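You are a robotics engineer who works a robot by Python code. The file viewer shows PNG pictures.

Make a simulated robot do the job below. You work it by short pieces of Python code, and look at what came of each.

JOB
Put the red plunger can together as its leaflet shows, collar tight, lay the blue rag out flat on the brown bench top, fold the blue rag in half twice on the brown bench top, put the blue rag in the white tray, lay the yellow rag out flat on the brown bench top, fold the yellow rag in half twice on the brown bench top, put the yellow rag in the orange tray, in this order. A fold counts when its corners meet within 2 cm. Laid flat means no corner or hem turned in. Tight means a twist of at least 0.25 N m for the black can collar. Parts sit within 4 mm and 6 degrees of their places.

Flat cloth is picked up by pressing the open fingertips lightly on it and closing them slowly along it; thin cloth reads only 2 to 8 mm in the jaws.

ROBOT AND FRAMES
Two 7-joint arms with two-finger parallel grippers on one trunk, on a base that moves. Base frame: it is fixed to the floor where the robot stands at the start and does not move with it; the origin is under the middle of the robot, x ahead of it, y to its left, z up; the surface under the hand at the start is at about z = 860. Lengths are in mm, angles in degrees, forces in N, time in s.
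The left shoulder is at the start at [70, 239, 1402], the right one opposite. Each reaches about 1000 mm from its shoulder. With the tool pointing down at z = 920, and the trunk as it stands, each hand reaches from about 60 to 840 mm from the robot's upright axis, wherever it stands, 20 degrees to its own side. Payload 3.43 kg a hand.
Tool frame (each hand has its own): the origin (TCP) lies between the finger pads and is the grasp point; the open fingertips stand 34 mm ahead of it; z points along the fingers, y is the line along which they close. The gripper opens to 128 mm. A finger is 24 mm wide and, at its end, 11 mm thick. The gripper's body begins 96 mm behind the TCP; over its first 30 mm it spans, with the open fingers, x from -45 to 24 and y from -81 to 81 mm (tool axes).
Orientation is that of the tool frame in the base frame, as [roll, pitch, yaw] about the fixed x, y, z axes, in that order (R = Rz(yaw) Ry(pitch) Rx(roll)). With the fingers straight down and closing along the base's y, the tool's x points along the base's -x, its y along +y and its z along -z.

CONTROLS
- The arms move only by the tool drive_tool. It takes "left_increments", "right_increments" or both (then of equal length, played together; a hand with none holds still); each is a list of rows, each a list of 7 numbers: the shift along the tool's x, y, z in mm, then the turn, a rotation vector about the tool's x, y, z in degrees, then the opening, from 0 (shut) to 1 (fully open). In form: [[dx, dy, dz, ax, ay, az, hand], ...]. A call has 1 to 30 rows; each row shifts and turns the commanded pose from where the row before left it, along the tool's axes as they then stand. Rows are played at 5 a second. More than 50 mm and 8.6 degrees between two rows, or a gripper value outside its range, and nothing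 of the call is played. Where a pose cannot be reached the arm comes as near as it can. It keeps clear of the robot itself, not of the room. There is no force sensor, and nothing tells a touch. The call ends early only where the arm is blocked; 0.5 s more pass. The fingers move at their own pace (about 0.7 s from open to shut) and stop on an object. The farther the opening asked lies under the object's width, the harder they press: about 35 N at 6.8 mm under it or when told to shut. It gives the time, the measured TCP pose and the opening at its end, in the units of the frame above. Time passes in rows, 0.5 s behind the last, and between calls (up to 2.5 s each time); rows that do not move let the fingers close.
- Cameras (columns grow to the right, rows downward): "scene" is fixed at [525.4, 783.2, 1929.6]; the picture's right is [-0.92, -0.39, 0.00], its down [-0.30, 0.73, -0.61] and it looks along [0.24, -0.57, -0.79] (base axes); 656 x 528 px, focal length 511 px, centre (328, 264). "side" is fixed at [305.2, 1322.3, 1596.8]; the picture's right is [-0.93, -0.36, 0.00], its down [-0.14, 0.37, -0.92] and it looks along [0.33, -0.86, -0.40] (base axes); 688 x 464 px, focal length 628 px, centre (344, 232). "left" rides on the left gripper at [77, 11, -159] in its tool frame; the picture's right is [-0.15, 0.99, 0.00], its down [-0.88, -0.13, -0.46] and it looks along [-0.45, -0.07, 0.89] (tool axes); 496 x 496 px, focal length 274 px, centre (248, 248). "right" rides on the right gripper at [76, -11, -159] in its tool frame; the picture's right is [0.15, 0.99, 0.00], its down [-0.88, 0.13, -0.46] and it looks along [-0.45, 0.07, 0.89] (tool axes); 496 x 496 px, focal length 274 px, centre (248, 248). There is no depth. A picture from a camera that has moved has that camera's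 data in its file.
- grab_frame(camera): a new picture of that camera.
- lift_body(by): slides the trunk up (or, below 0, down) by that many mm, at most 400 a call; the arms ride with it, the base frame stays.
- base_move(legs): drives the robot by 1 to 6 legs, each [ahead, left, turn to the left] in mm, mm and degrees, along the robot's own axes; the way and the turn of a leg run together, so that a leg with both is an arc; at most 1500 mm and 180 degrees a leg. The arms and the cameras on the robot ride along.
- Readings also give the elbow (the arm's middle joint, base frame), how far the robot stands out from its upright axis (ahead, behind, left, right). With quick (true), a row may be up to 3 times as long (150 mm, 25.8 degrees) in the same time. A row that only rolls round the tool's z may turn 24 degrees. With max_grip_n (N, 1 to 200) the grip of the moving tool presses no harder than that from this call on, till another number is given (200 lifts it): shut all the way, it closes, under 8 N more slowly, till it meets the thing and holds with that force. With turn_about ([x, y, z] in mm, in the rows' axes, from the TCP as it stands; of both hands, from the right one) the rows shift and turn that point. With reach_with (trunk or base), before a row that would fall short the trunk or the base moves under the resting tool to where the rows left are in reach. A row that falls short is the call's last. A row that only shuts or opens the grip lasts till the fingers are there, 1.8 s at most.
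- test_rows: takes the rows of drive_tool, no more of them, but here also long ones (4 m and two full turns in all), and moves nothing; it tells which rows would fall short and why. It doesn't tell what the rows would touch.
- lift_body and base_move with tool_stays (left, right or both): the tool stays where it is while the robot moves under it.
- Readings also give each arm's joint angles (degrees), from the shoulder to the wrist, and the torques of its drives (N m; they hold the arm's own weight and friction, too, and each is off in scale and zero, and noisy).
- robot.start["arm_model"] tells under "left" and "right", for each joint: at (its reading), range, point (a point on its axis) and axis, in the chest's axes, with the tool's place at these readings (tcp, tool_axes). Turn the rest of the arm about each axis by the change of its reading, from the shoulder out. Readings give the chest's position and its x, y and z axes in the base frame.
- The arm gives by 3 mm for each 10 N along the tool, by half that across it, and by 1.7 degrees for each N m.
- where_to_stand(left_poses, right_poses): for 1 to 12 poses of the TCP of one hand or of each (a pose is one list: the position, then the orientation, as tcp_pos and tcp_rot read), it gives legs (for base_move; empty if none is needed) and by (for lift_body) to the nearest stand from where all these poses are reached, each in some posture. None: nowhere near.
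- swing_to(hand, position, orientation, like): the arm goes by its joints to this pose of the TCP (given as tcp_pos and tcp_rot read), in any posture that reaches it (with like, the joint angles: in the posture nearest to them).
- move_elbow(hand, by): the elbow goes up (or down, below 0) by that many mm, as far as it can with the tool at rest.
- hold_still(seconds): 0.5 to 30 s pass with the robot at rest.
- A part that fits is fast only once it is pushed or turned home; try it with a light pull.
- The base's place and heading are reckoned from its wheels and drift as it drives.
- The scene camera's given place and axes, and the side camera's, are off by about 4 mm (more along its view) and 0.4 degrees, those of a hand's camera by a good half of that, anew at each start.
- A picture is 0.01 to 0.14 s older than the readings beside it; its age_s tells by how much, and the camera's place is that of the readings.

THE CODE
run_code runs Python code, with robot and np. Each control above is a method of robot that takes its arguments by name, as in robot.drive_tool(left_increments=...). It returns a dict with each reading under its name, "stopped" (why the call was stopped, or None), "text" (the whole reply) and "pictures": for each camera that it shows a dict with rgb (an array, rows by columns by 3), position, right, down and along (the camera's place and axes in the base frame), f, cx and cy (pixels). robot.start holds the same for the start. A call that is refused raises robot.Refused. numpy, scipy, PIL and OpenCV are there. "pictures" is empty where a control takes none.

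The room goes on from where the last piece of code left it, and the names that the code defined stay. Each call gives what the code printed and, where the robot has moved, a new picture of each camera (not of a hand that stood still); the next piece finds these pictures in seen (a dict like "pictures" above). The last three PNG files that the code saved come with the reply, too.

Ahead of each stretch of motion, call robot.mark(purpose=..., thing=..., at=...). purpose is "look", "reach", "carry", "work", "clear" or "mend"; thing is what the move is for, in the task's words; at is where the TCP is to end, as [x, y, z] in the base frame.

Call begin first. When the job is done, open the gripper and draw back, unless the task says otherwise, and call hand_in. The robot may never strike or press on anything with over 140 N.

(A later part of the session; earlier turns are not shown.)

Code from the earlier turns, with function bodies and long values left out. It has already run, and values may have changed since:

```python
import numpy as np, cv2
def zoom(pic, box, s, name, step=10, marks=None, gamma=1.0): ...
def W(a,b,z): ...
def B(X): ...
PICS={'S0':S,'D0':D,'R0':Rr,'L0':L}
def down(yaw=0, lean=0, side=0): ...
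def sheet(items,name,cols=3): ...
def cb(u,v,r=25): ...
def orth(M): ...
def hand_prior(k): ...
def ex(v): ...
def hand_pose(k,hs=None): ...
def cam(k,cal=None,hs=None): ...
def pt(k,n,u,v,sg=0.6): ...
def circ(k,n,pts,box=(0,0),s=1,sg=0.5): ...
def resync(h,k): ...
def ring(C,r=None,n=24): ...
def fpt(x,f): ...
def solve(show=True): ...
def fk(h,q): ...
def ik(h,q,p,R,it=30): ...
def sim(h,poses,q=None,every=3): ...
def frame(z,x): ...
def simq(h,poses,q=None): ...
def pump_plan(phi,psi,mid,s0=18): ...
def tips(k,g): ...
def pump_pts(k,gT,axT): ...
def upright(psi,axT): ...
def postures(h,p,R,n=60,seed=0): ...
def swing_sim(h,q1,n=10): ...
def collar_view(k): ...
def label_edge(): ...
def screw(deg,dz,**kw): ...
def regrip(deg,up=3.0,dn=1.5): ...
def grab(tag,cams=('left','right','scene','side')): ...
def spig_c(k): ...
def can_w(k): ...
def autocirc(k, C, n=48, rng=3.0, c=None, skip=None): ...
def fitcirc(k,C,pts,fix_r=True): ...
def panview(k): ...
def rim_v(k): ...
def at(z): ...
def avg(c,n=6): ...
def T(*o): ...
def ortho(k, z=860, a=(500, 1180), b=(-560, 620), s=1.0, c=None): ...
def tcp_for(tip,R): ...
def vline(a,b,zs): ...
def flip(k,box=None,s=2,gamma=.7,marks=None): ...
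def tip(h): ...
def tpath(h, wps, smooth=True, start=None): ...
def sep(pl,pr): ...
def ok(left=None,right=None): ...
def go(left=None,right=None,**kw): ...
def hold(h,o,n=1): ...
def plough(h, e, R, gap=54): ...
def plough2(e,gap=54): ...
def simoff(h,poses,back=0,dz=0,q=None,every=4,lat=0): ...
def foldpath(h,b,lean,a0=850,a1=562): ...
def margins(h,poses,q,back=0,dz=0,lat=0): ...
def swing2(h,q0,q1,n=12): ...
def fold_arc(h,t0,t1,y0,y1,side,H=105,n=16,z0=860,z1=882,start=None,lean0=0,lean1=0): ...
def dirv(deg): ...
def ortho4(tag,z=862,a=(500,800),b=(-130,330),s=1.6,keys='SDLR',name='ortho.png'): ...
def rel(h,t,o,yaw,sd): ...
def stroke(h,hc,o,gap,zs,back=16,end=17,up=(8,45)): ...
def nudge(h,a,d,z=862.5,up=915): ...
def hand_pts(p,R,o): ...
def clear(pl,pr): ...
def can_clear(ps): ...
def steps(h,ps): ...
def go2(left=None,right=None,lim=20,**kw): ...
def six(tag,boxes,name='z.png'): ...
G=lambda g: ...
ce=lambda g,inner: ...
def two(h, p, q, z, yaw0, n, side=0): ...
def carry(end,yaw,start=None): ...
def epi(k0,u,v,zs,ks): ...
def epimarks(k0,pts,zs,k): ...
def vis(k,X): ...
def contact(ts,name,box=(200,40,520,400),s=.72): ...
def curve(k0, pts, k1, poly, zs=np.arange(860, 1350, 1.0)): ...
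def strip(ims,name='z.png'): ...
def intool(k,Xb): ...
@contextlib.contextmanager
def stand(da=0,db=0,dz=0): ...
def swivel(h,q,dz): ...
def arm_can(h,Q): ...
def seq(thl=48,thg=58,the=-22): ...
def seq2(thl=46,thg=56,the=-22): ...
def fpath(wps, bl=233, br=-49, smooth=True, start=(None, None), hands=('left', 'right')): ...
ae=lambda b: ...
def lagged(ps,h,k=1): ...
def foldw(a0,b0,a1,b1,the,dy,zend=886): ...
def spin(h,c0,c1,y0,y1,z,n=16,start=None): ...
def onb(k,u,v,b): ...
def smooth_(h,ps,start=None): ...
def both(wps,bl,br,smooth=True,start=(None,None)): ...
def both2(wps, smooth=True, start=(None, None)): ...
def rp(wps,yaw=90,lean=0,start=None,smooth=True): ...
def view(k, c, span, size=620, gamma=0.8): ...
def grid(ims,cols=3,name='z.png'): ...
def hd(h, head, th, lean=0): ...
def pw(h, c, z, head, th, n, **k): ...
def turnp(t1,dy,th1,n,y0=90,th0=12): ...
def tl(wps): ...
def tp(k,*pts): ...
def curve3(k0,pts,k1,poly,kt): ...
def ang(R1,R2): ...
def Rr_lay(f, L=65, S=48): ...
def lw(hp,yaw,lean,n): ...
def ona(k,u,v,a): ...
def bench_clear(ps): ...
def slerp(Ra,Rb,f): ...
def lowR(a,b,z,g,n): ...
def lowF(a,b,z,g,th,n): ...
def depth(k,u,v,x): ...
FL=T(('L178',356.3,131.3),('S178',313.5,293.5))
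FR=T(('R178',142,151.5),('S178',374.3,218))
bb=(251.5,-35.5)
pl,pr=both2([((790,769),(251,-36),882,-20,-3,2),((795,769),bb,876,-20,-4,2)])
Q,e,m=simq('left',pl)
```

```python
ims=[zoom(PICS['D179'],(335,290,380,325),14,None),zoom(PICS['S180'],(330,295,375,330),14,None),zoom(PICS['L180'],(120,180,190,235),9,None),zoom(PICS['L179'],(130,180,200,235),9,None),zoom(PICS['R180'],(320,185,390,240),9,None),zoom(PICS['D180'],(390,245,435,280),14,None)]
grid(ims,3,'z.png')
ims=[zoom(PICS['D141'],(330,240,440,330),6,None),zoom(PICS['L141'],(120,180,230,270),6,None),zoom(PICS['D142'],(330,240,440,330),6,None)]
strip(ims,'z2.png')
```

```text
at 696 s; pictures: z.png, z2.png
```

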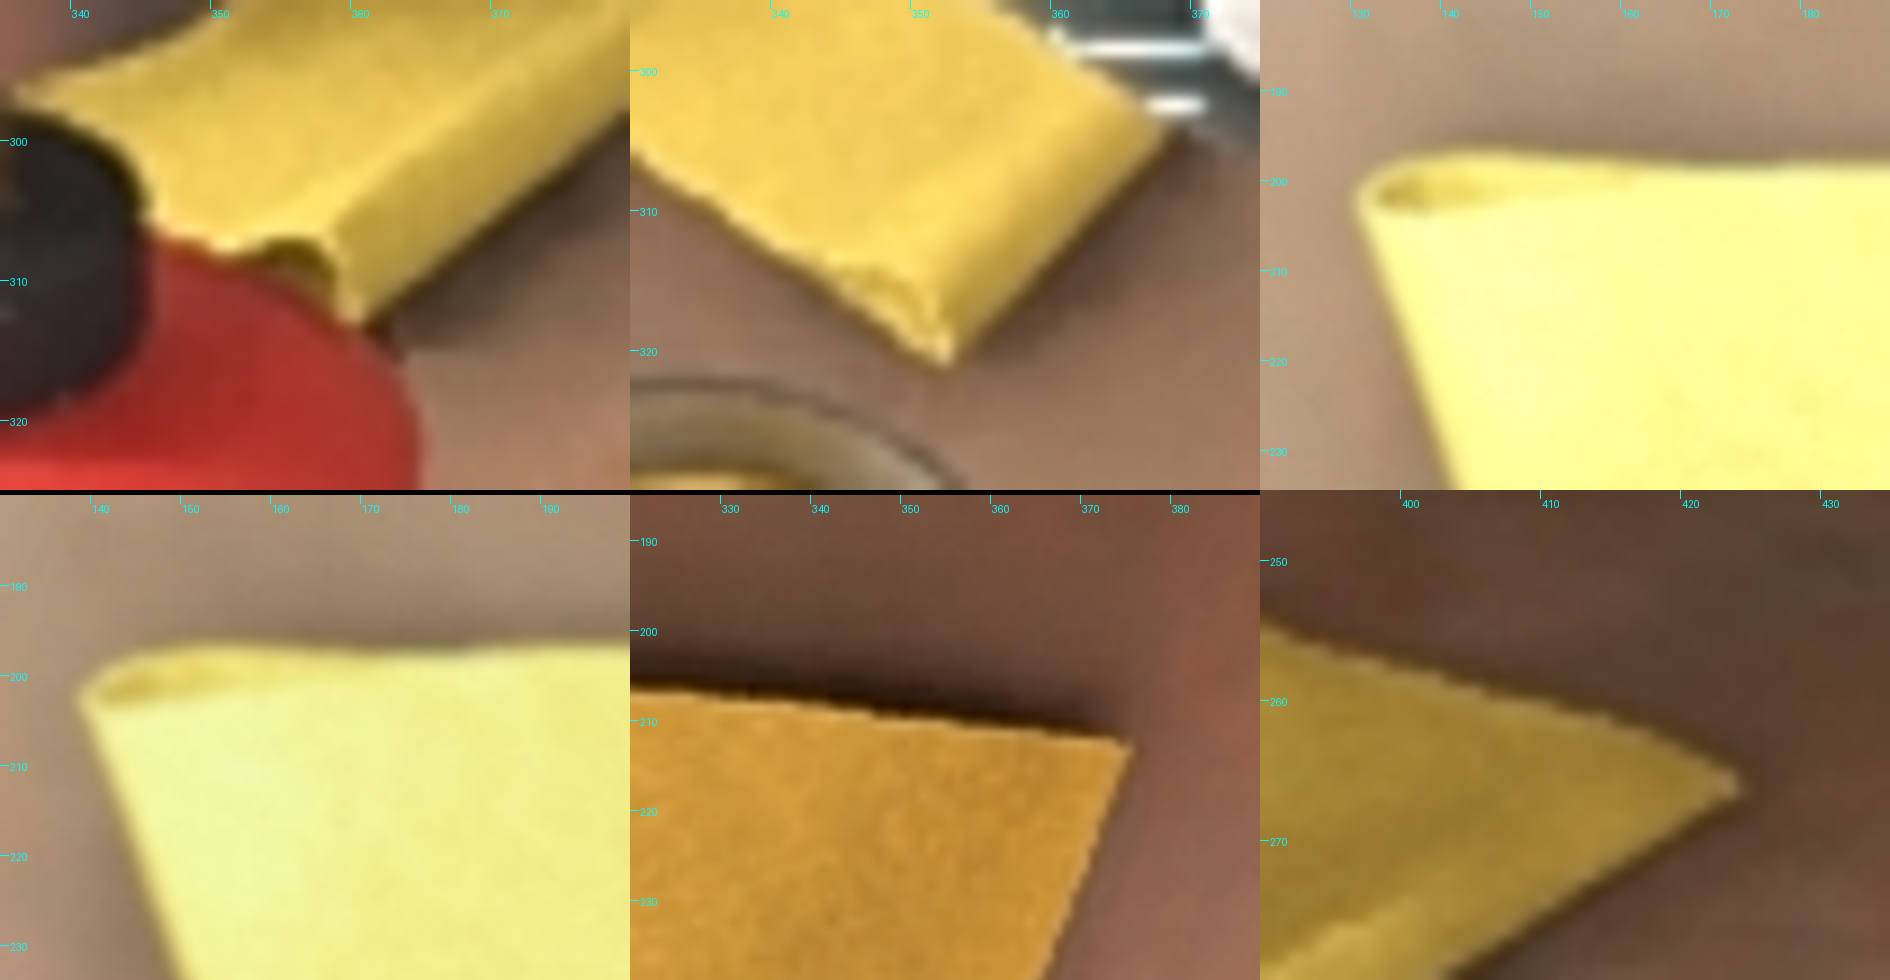

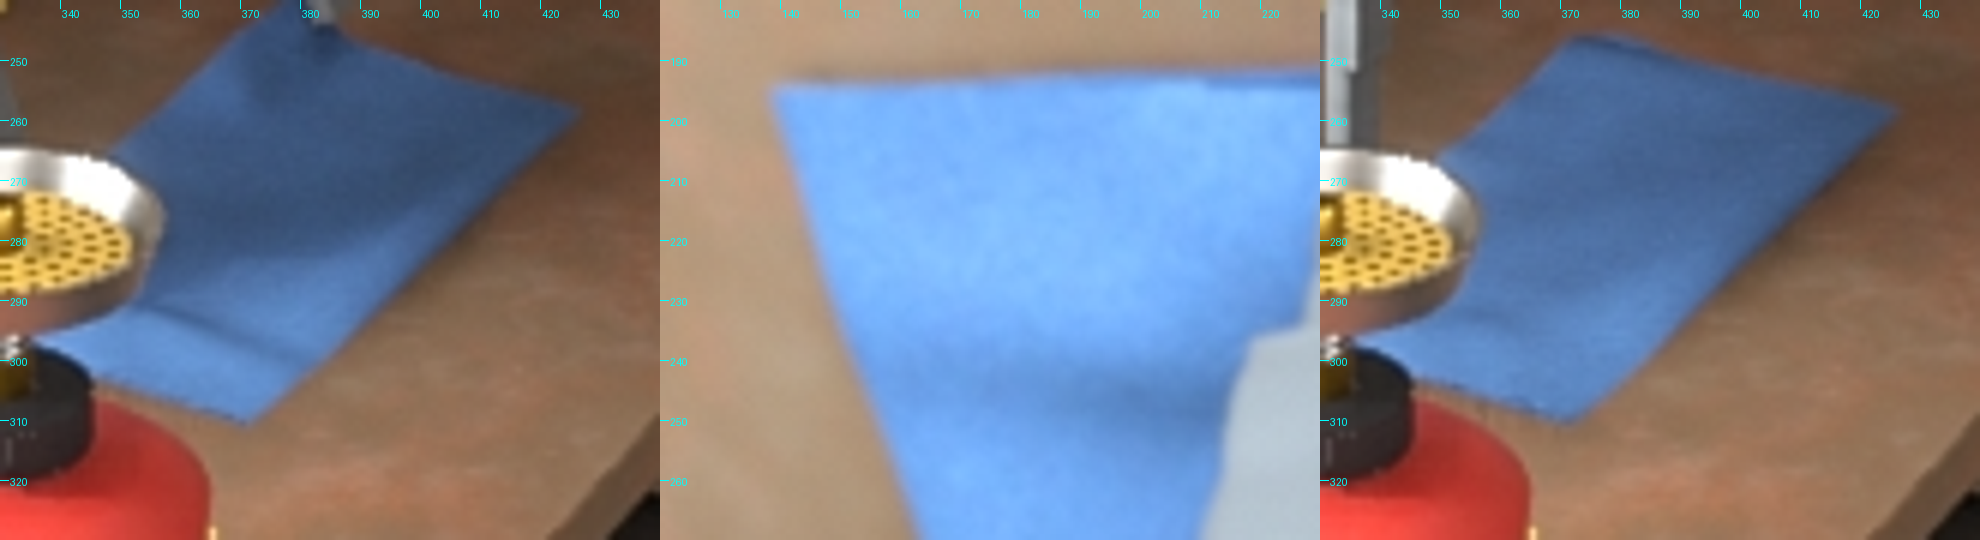

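```python
CL=np.array([681,268.]);uL=np.array([.994,-.108]);CR=np.array([638.5,-26.]);uR=np.array([.998,-.063])
def arcw(sl,sr,h,th,n,dy=-6):
    l=CL+uL*sl;r_=CR+uR*sr
    return ((l[0],r_[0]),(l[1],r_[1]),860+h,th,dy,n)
w=[arcw(108,126,45,-20,2,-5),arcw(92,98,86,-20,2),arcw(76,80,105,-20,2),arcw(104,107,77,-20,3),arcw(121,124,47,-18,3)]
for x in w: print(np.round(x[0]),np.round(x[1]),x[2],np.hypot(x[0][0]-x[0][1],x[1][0]-x[1][1]).round())
pl,pr=both2(w)
for h,p in(('left',pl),('right',pr)):
    Q,e,m=simq(h,p);print(h,round(e,1),m,arm_can(h,Q),Q[-1].round())
robot.mark(purpose='mend',thing='yellow rag, first fold: lay the top layer down taut',at=[float(x) for x in W(792,110,940)])
r=go2(pl,pr)
grab(181)
ortho4(181,z=861,a=(590,880),b=(-110,310),s=2)
six(181,[('L',(110,110,350,330)),('R',(150,110,390,330)),('D',(290,220,440,330))])
```

```text
[788. 764.] [256. -34.] 905 291.0
[772. 736.] [258. -32.] 946 292.0
[757. 718.] [260. -31.] 965 293.0
[784. 745.] [257. -33.] 937 292.0
[801. 762.] [255. -34.] 907 291.0
left 0.1 [111.  22.  79.  28.  96.  11. 107.] 117 [ 59.   2. -67.  39.  63. -95. -62.]
right 0.3 [107.  45.  65.  52.  80.  22. 117.] 432 [ 61.  26. -82.  63.  81. -88. -49.]
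clear 176 can 134 [(np.float64(22.0), np.float64(0.7)), (np.float64(24.8), np.float64(0.7))]
t 700.2 stopped None
  left [841.6, 115.9, 939.4] bench [810.9 253.2 939.4] [-161.5, -0.3, 74.8] gap 1.7 q [59.8, 2.3, -68.3, 40.1, 64.4, -94.9, -60.5] elb [ 598.  417. 1251.]
  right [755.7, -161.2, 940.1] bench [771.9 -34.3 940.1] [161.8, 0.3, -105.3] gap 2.0 q [61.9, 26.8, -83.1, 64.0, 82.2, -86.8, -48.1] elb [ 568. -215. 1269.]
  err left [-0.8 -0.6  0.1] [0.35 0.47 0.3 ] tq [20.23, -1.64, 7.82, 4.8, 0.09, -0.4, -0.18]
  err right [-0.8  0.6  0.8] [0.32 0.17 0.2 ] tq [28.74, 3.72, 7.81, 2.35, 0.07, -0.02, 0.06]
at 700 s; pictures: scene, right, left, side, ortho.png, z.png
```

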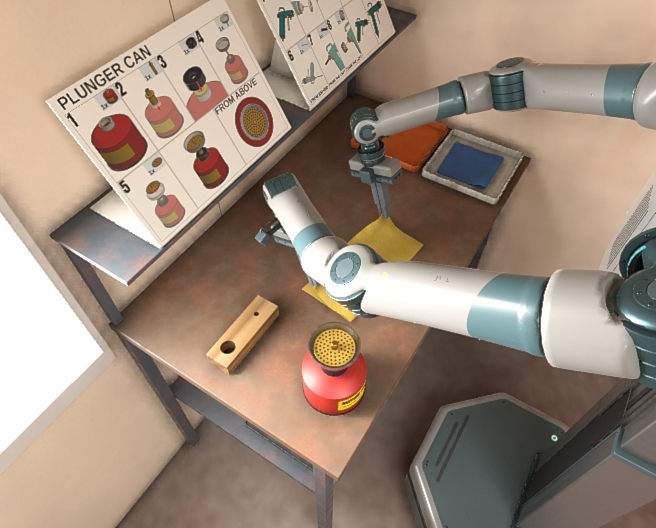

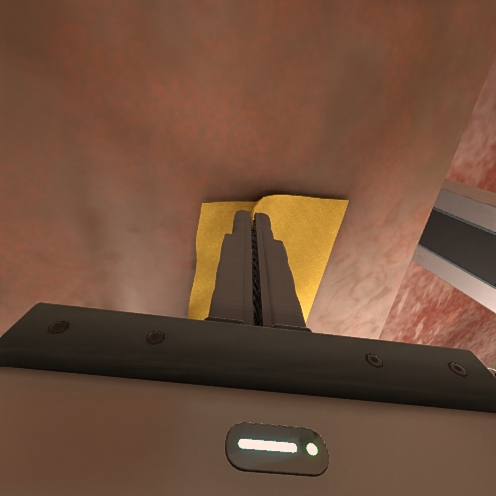

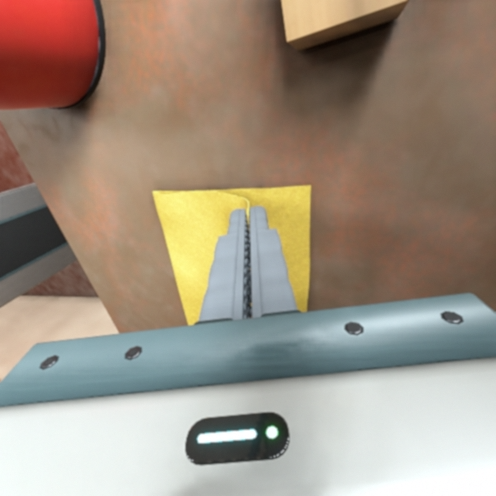

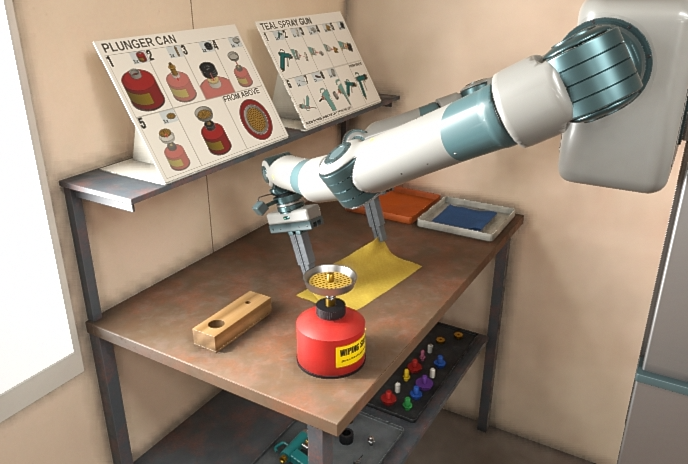

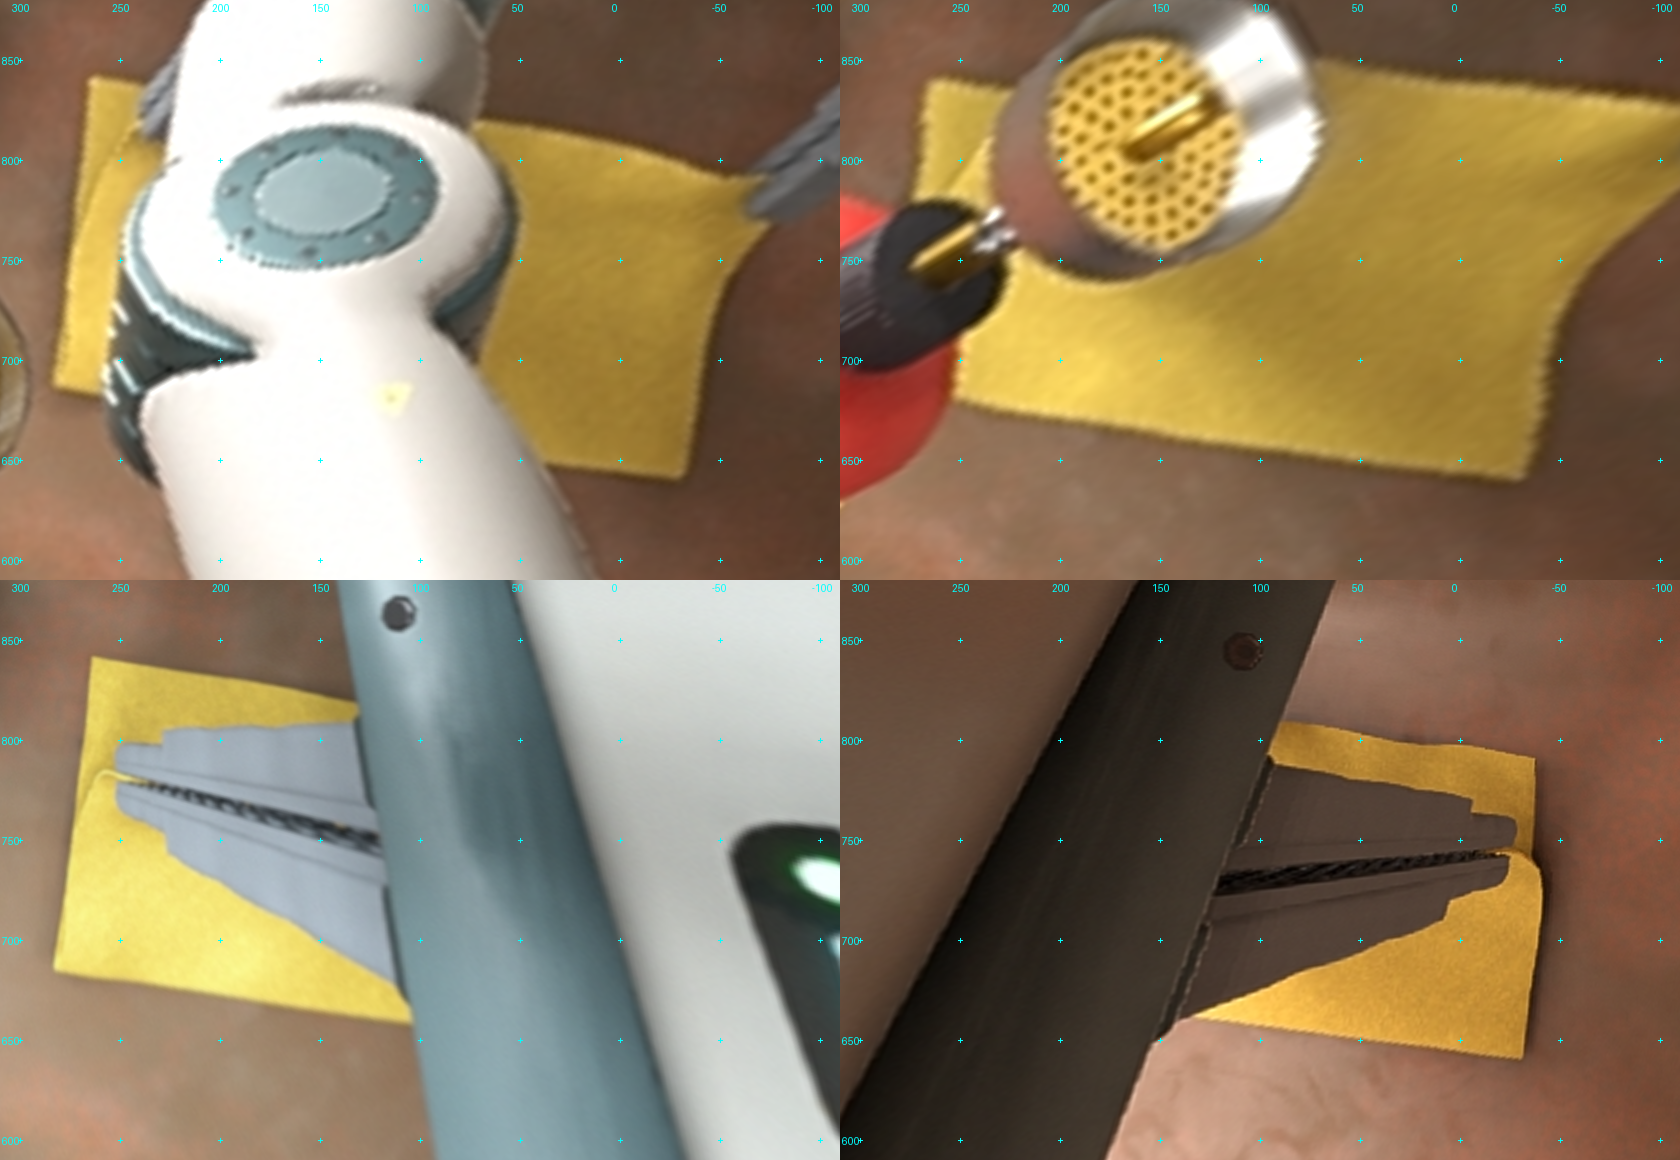

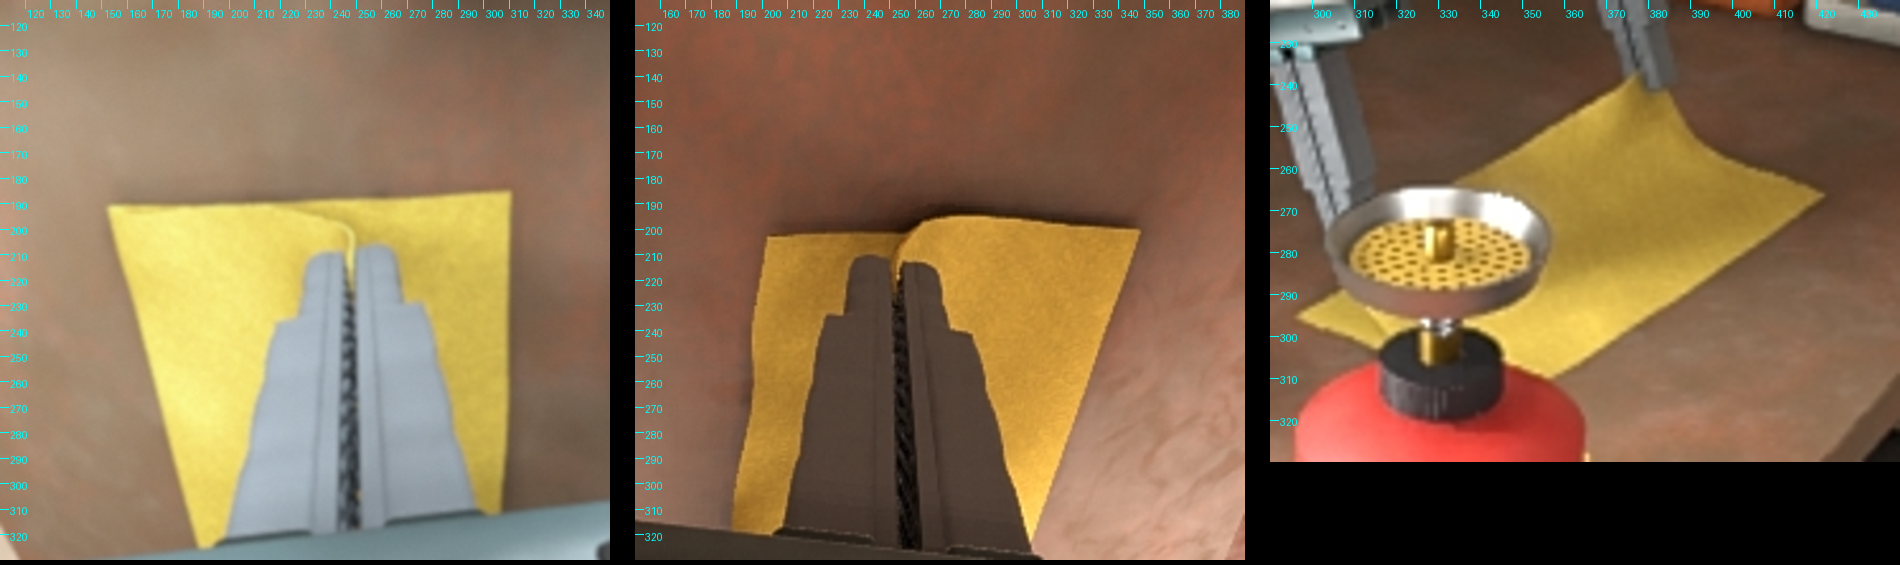

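```python
dy=-6
w=[((809,767),(258,-29.5),890,-16,dy,2),((812,769),(259,-28),876,-15,dy,2),((815,772),(258.6,-28.2),876,-14,dy,2,G(16)),((837,794),(256,-29.5),877,-7,dy,3,G(24)),((841,798),(255.5,-30),892,-3,dy,2),((825,785),(245,-25),935,3,dy,3,G(40))]
pl,pr=both2(w)
for h,p in(('left',pl),('right',pr)):
    Q,e,m=simq(h,p);print(h,round(e,1),m,arm_can(h,Q),Q[-1].round())
robot.mark(purpose='work',thing='yellow rag, first fold: set the corners down',at=[float(x) for x in W(798,115,909)])
assert ok(pl,pr)
r=go2(pl,pr)
grab(182)
ortho4(182,z=862,a=(590,880),b=(-110,310),s=2)
six(182,[('L',(110,110,350,330)),('R',(150,110,390,330)),('D',(280,220,440,330))])
```

```text
left 0.2 [110.  24.  77.  32. 100.  22. 108.] 104 [ 57.  13. -70.  71.  54. -87. -44.]
right 0.1 [107.  48.  62.  57.  82.  29. 123.] 403 [ 63.  34. -85.  87.  65. -77. -30.]
clear 160 can 134 [(np.float64(16.1), np.float64(2.3)), (np.float64(15.5), np.float64(2.3))]
t 704.4 stopped None
  left [851.9, 107.6, 970.3] bench [822.5 246.7 970.3] [177.5, -0.1, 74.9] gap 39.8 q [56.8, 13.6, -70.5, 71.3, 54.2, -87.0, -42.7] elb [ 582.  499. 1231.]
  right [768.8, -151.4, 968.6] bench [783.2 -22.4 968.6] [-176.8, -0.1, -105.1] gap 39.6 q [62.4, 34.7, -85.0, 87.6, 64.6, -76.9, -29.8] elb [ 546. -265. 1287.]
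  err left [-0.8  1.5  1.3] [0.15 0.49 0.4 ] tq [18.84, 0.05, 11.22, 5.35, 0.01, -0.11, -0.18]
  err right [ 0.   2.4 -0.4] [-0.12 -0.19  0.4 ] tq [26.8, 6.26, 9.18, 2.73, -0.1, 0.35, -0.04]
at 704 s; pictures: scene, right, left, side, ortho.png, z.png
```

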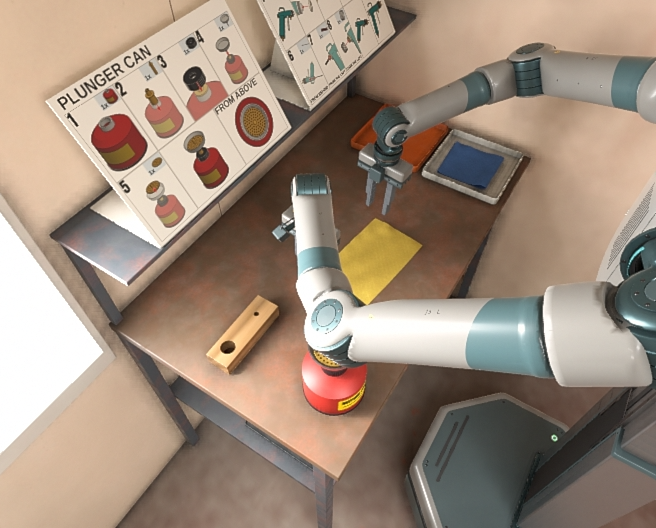

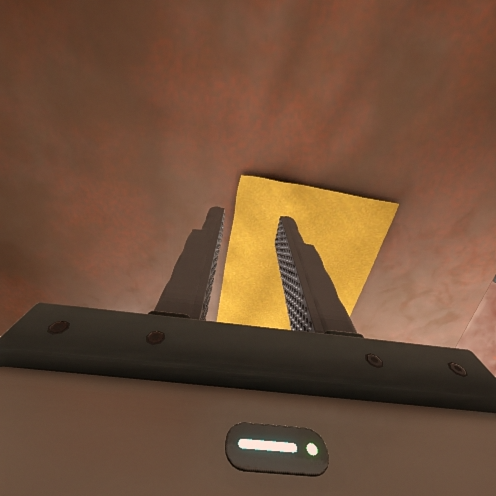

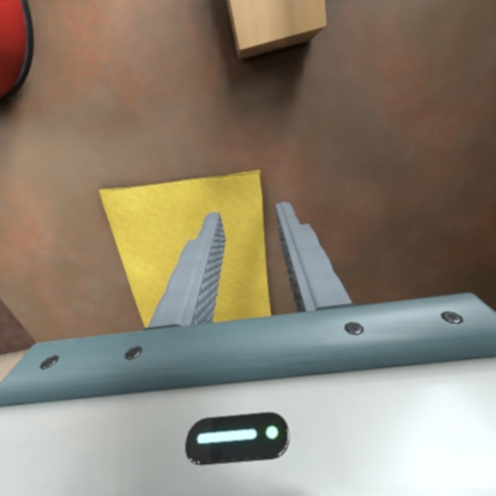

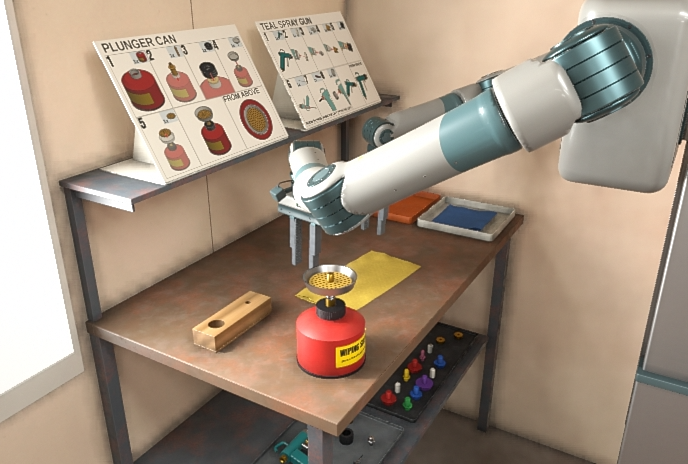

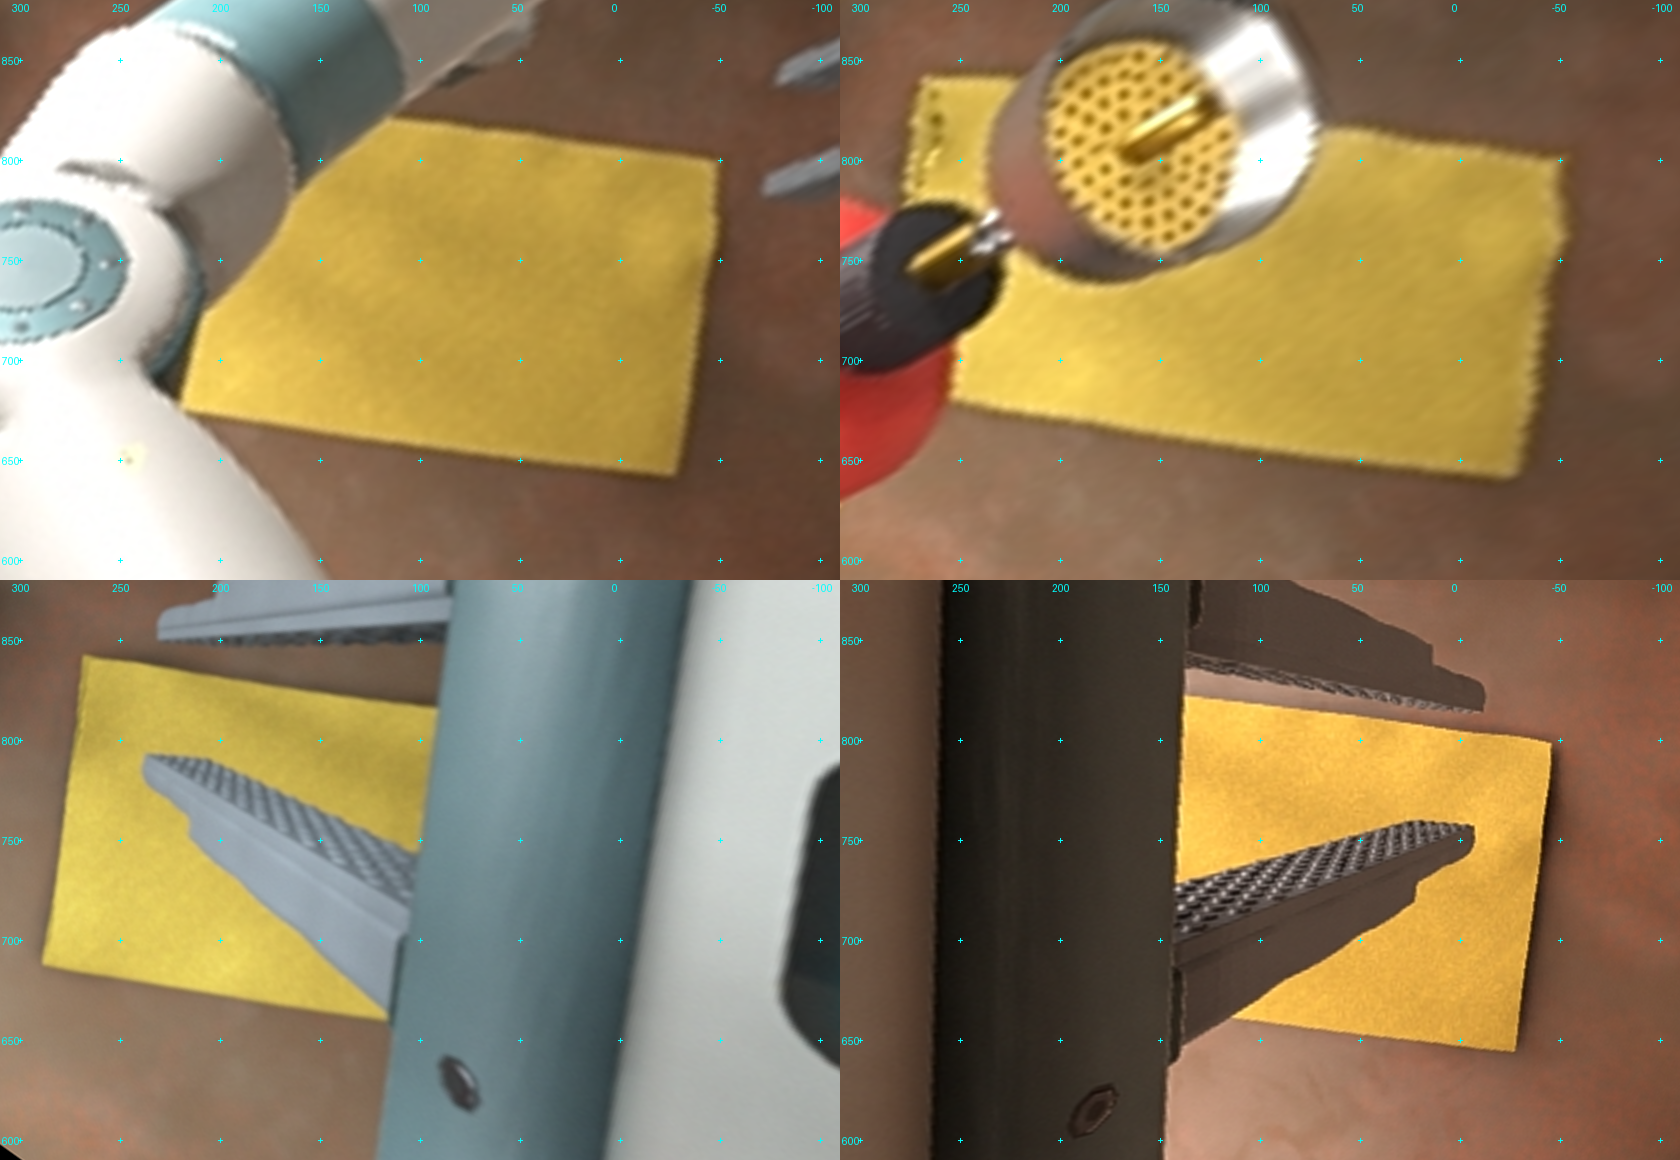

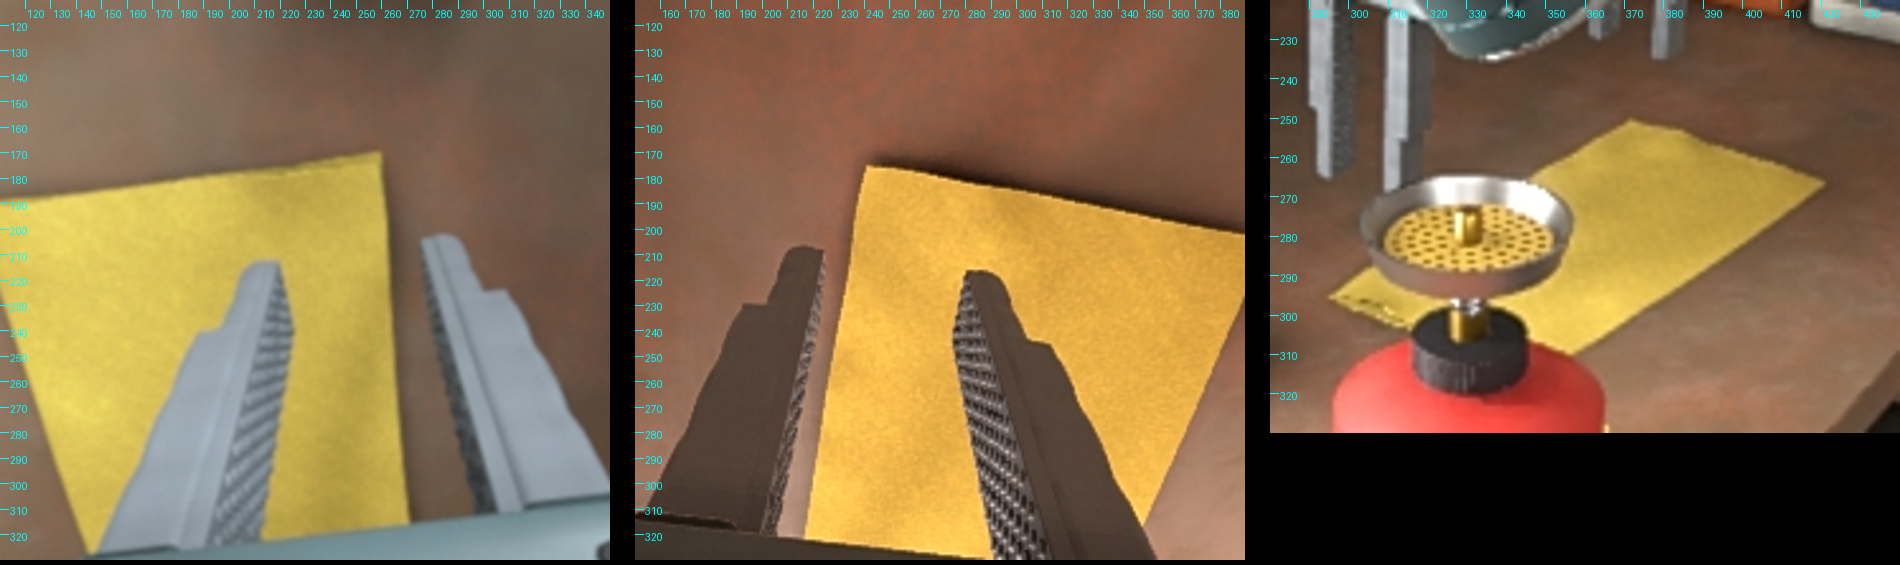

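```python
c0=(743,121)
pl1=tpath('left',[dict(t=(752,137,905),R=down(342),o=1,n=11),dict(t=(*c0,872),R=down(352),n=3),dict(t=(*c0,859.5),n=3)])
pl2=spin('left',c0,(644,105),352,269,859.0,start=pl1[-1])
pr1=tpath('right',[dict(t=(620,-60,935),R=down(90,0,15),o=G(50),n=7),dict(t=(500,0,912),R=down(90,0,48),o=G(60),n=7),dict(t=(484,35,858),R=down(90,0,54),n=4)])
print(ok(pl1+pl2,pr1),steps('left',pl1+pl2),steps('right',pr1),clear(pl1+pl2,pr1),min(can_clear(pl1+pl2)))
for h,p in(('left',pl1+pl2),('right',pr1)):
    Q,e,m=simq(h,p);print('  ',h,round(e,1),m,arm_can(h,Q),Q[-1].round(),min(B(fk(h,q)[2][3])[1] for q in Q))
    assert arm_can(h,Q)>40 and min(B(fk(h,q)[2][3])[1] for q in Q)>-440
robot.mark(purpose='reach',thing='yellow rag, folded once',at=[float(x) for x in W(*c0,893.5)])
r=go2(pl1,pr1)
grab(183)
ortho4(183,z=862,a=(590,880),b=(-110,310),s=2,keys='SL')
```

```text
True (np.float64(14.5), np.float64(7.4)) (np.float64(25.1), np.float64(4.7)) [158, 153, 141, 136, 128, 121, 125, 135, 136, 136, 144, 143, 150, 164, 164, 168, 174, 182, 187, 188, 191, 184, 175, 165, 156, 147, 138, 131, 125, 115, 105, 95, 85, 74, 68] 119
   left 0.3 [109.  20.  68.  62. 111.  20. 127.] 62 [ 45.   4. -79.  82.  45. -89. -16.] 377.9
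   right 0.3 [ 85.  59.  39.   8. 101.  21. 144.] 399 [  19.   37. -108.  119.  -44.  -93.   16.] -371.4
clear 121 can 119 [(np.float64(12.6), np.float64(7.1)), (np.float64(25.1), np.float64(4.7))]
t 709.7 stopped None
  left [752.7, -1.7, 896.2] bench [742.7 122.6 896.2] [179.9, -0.2, 162.6] gap 127.7 q [42.5, -2.8, -58.9, 64.3, 34.1, -91.4, 44.8] elb [ 521.  382. 1153.]
  right [456.6, -42.4, 877.2] bench [457.3  33.5 877.2] [-126.3, 0.1, -99.3] gap 59.7 q [18.3, 37.5, -106.0, 119.3, -44.2, -92.0, 15.3] elb [ 324. -283. 1114.]
  err left [-0.3  1.6  2.7] [0.13 0.18 0.1 ] tq [14.47, -5.22, 6.62, 6.63, -0.04, -0.14, -0.14]
  err right [ 0.8 -1.5 -0.8] [0.1 0.3 0.2] tq [6.73, 9.49, 1.07, 8.04, -0.79, -0.06, -0.07]
at 710 s; pictures: scene, right, left, side, ortho.png
```

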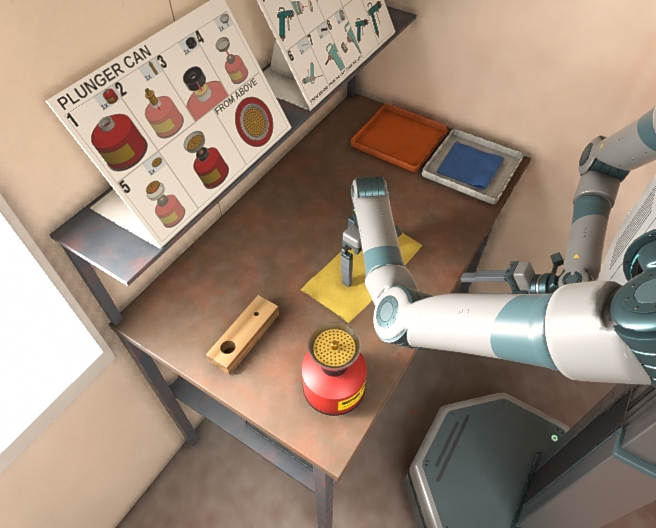

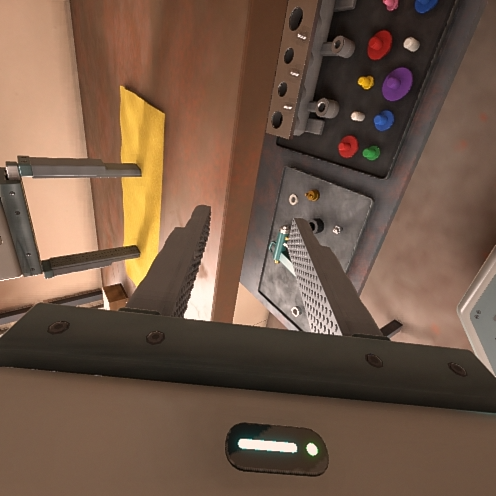

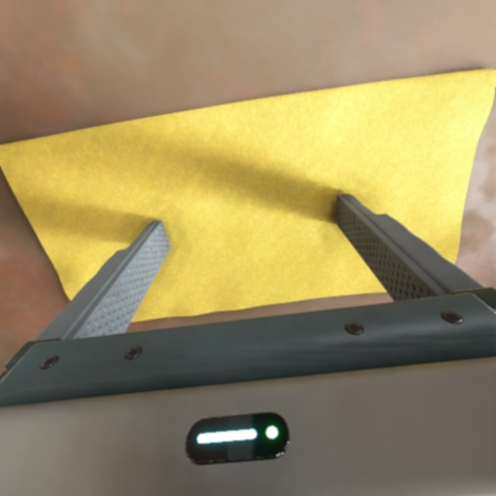

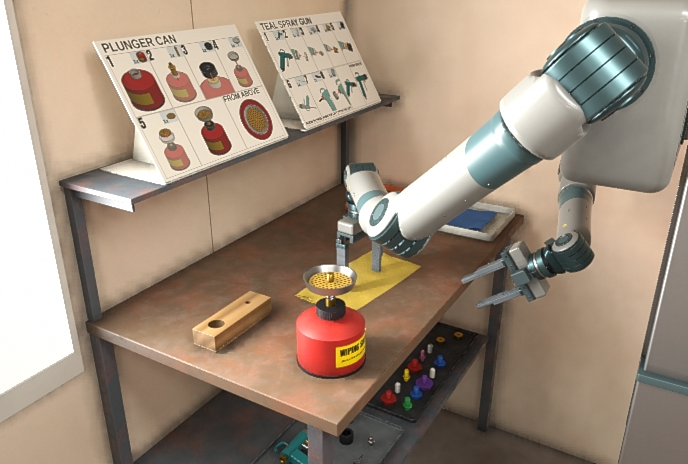

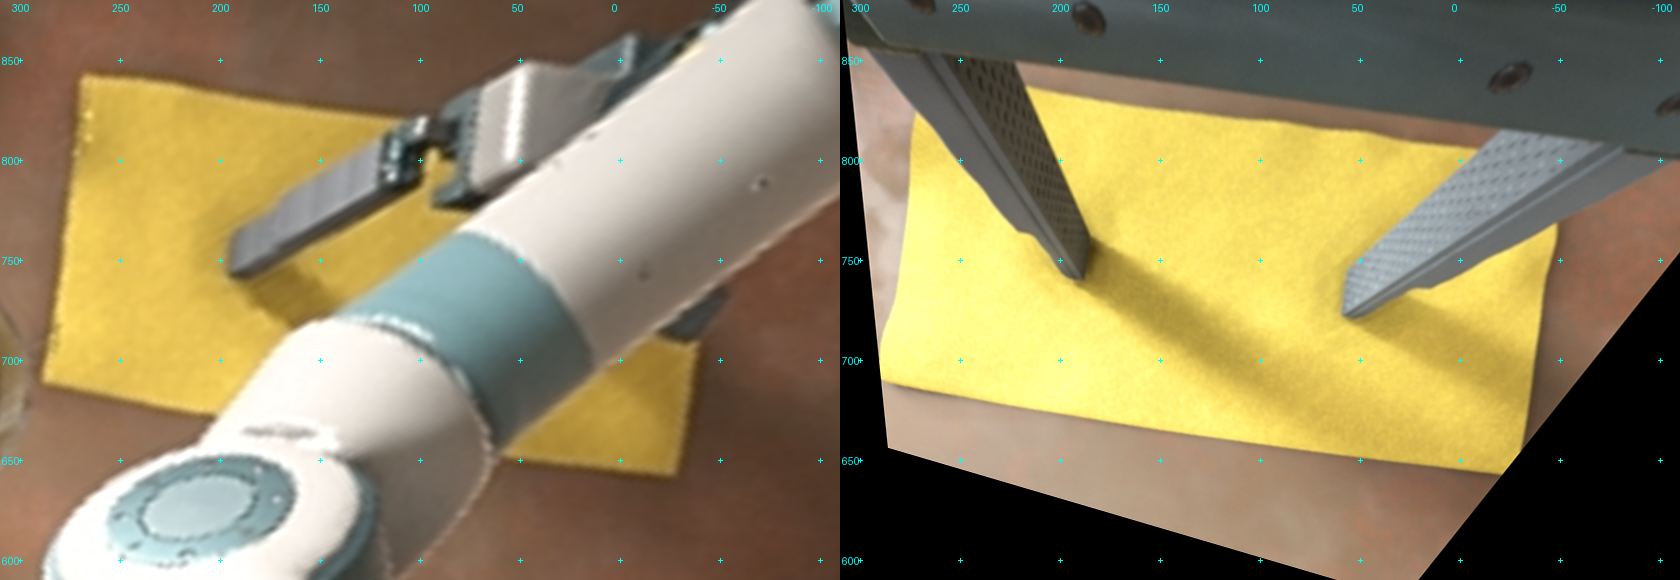

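```python
pl2=spin('left',c0,(644,105),352,269,859.0,n=15)
Q,e,m=simq('left',pl2);print(round(e,1),m,arm_can('left',Q),Q[-1].round(),[B(fk('left',q)[2][3]).round().tolist() for q in Q[::4]])
assert arm_can('left',Q)>45
robot.mark(purpose='work',thing='yellow rag, turn for second fold',at=[float(x) for x in W(644,105,893)])
r=go2(pl2,None)
grab(184)
ortho4(184,z=862,a=(460,840),b=(-30,240),s=2.2,keys='SLRD')
six(184,[('R',(130,110,370,330)),('L',(0,40,496,330)),('S',(400,250,490,340))])
```

```text
0.3 [109.  20.  68.  61. 118.  25. 129.] 64 [ 45.   4. -79.  81.  45. -89. -17.] [[523.0, 376.0, 1156.0], [531.0, 381.0, 1164.0], [539.0, 393.0, 1171.0], [538.0, 410.0, 1169.0]]
clear 68 can 169 [(np.float64(15.4), np.float64(7.9))]
t 713.4 stopped None
  left [653.1, -2.6, 897.0] bench [644.6 105.2 897. ] [179.9, -0.2, 79.9] gap 127.7 q [44.9, 3.7, -78.8, 82.5, 44.3, -90.0, -16.1] elb [ 532.  424. 1159.]
  right [456.5, -42.3, 877.7] bench [457.2  33.6 877.7] [-126.3, 0.1, -99.3] gap 59.7 q [18.3, 37.5, -106.0, 119.4, -44.2, -92.0, 15.3] elb [ 324. -283. 1114.]
  err left [0.6 0.2 4. ] [ 0.2 -0.1  0.4] tq [12.78, -3.72, 7.96, 6.19, 0.15, -0.32, -0.17]
at 714 s; pictures: scene, left, side, ortho.png, z.png
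```

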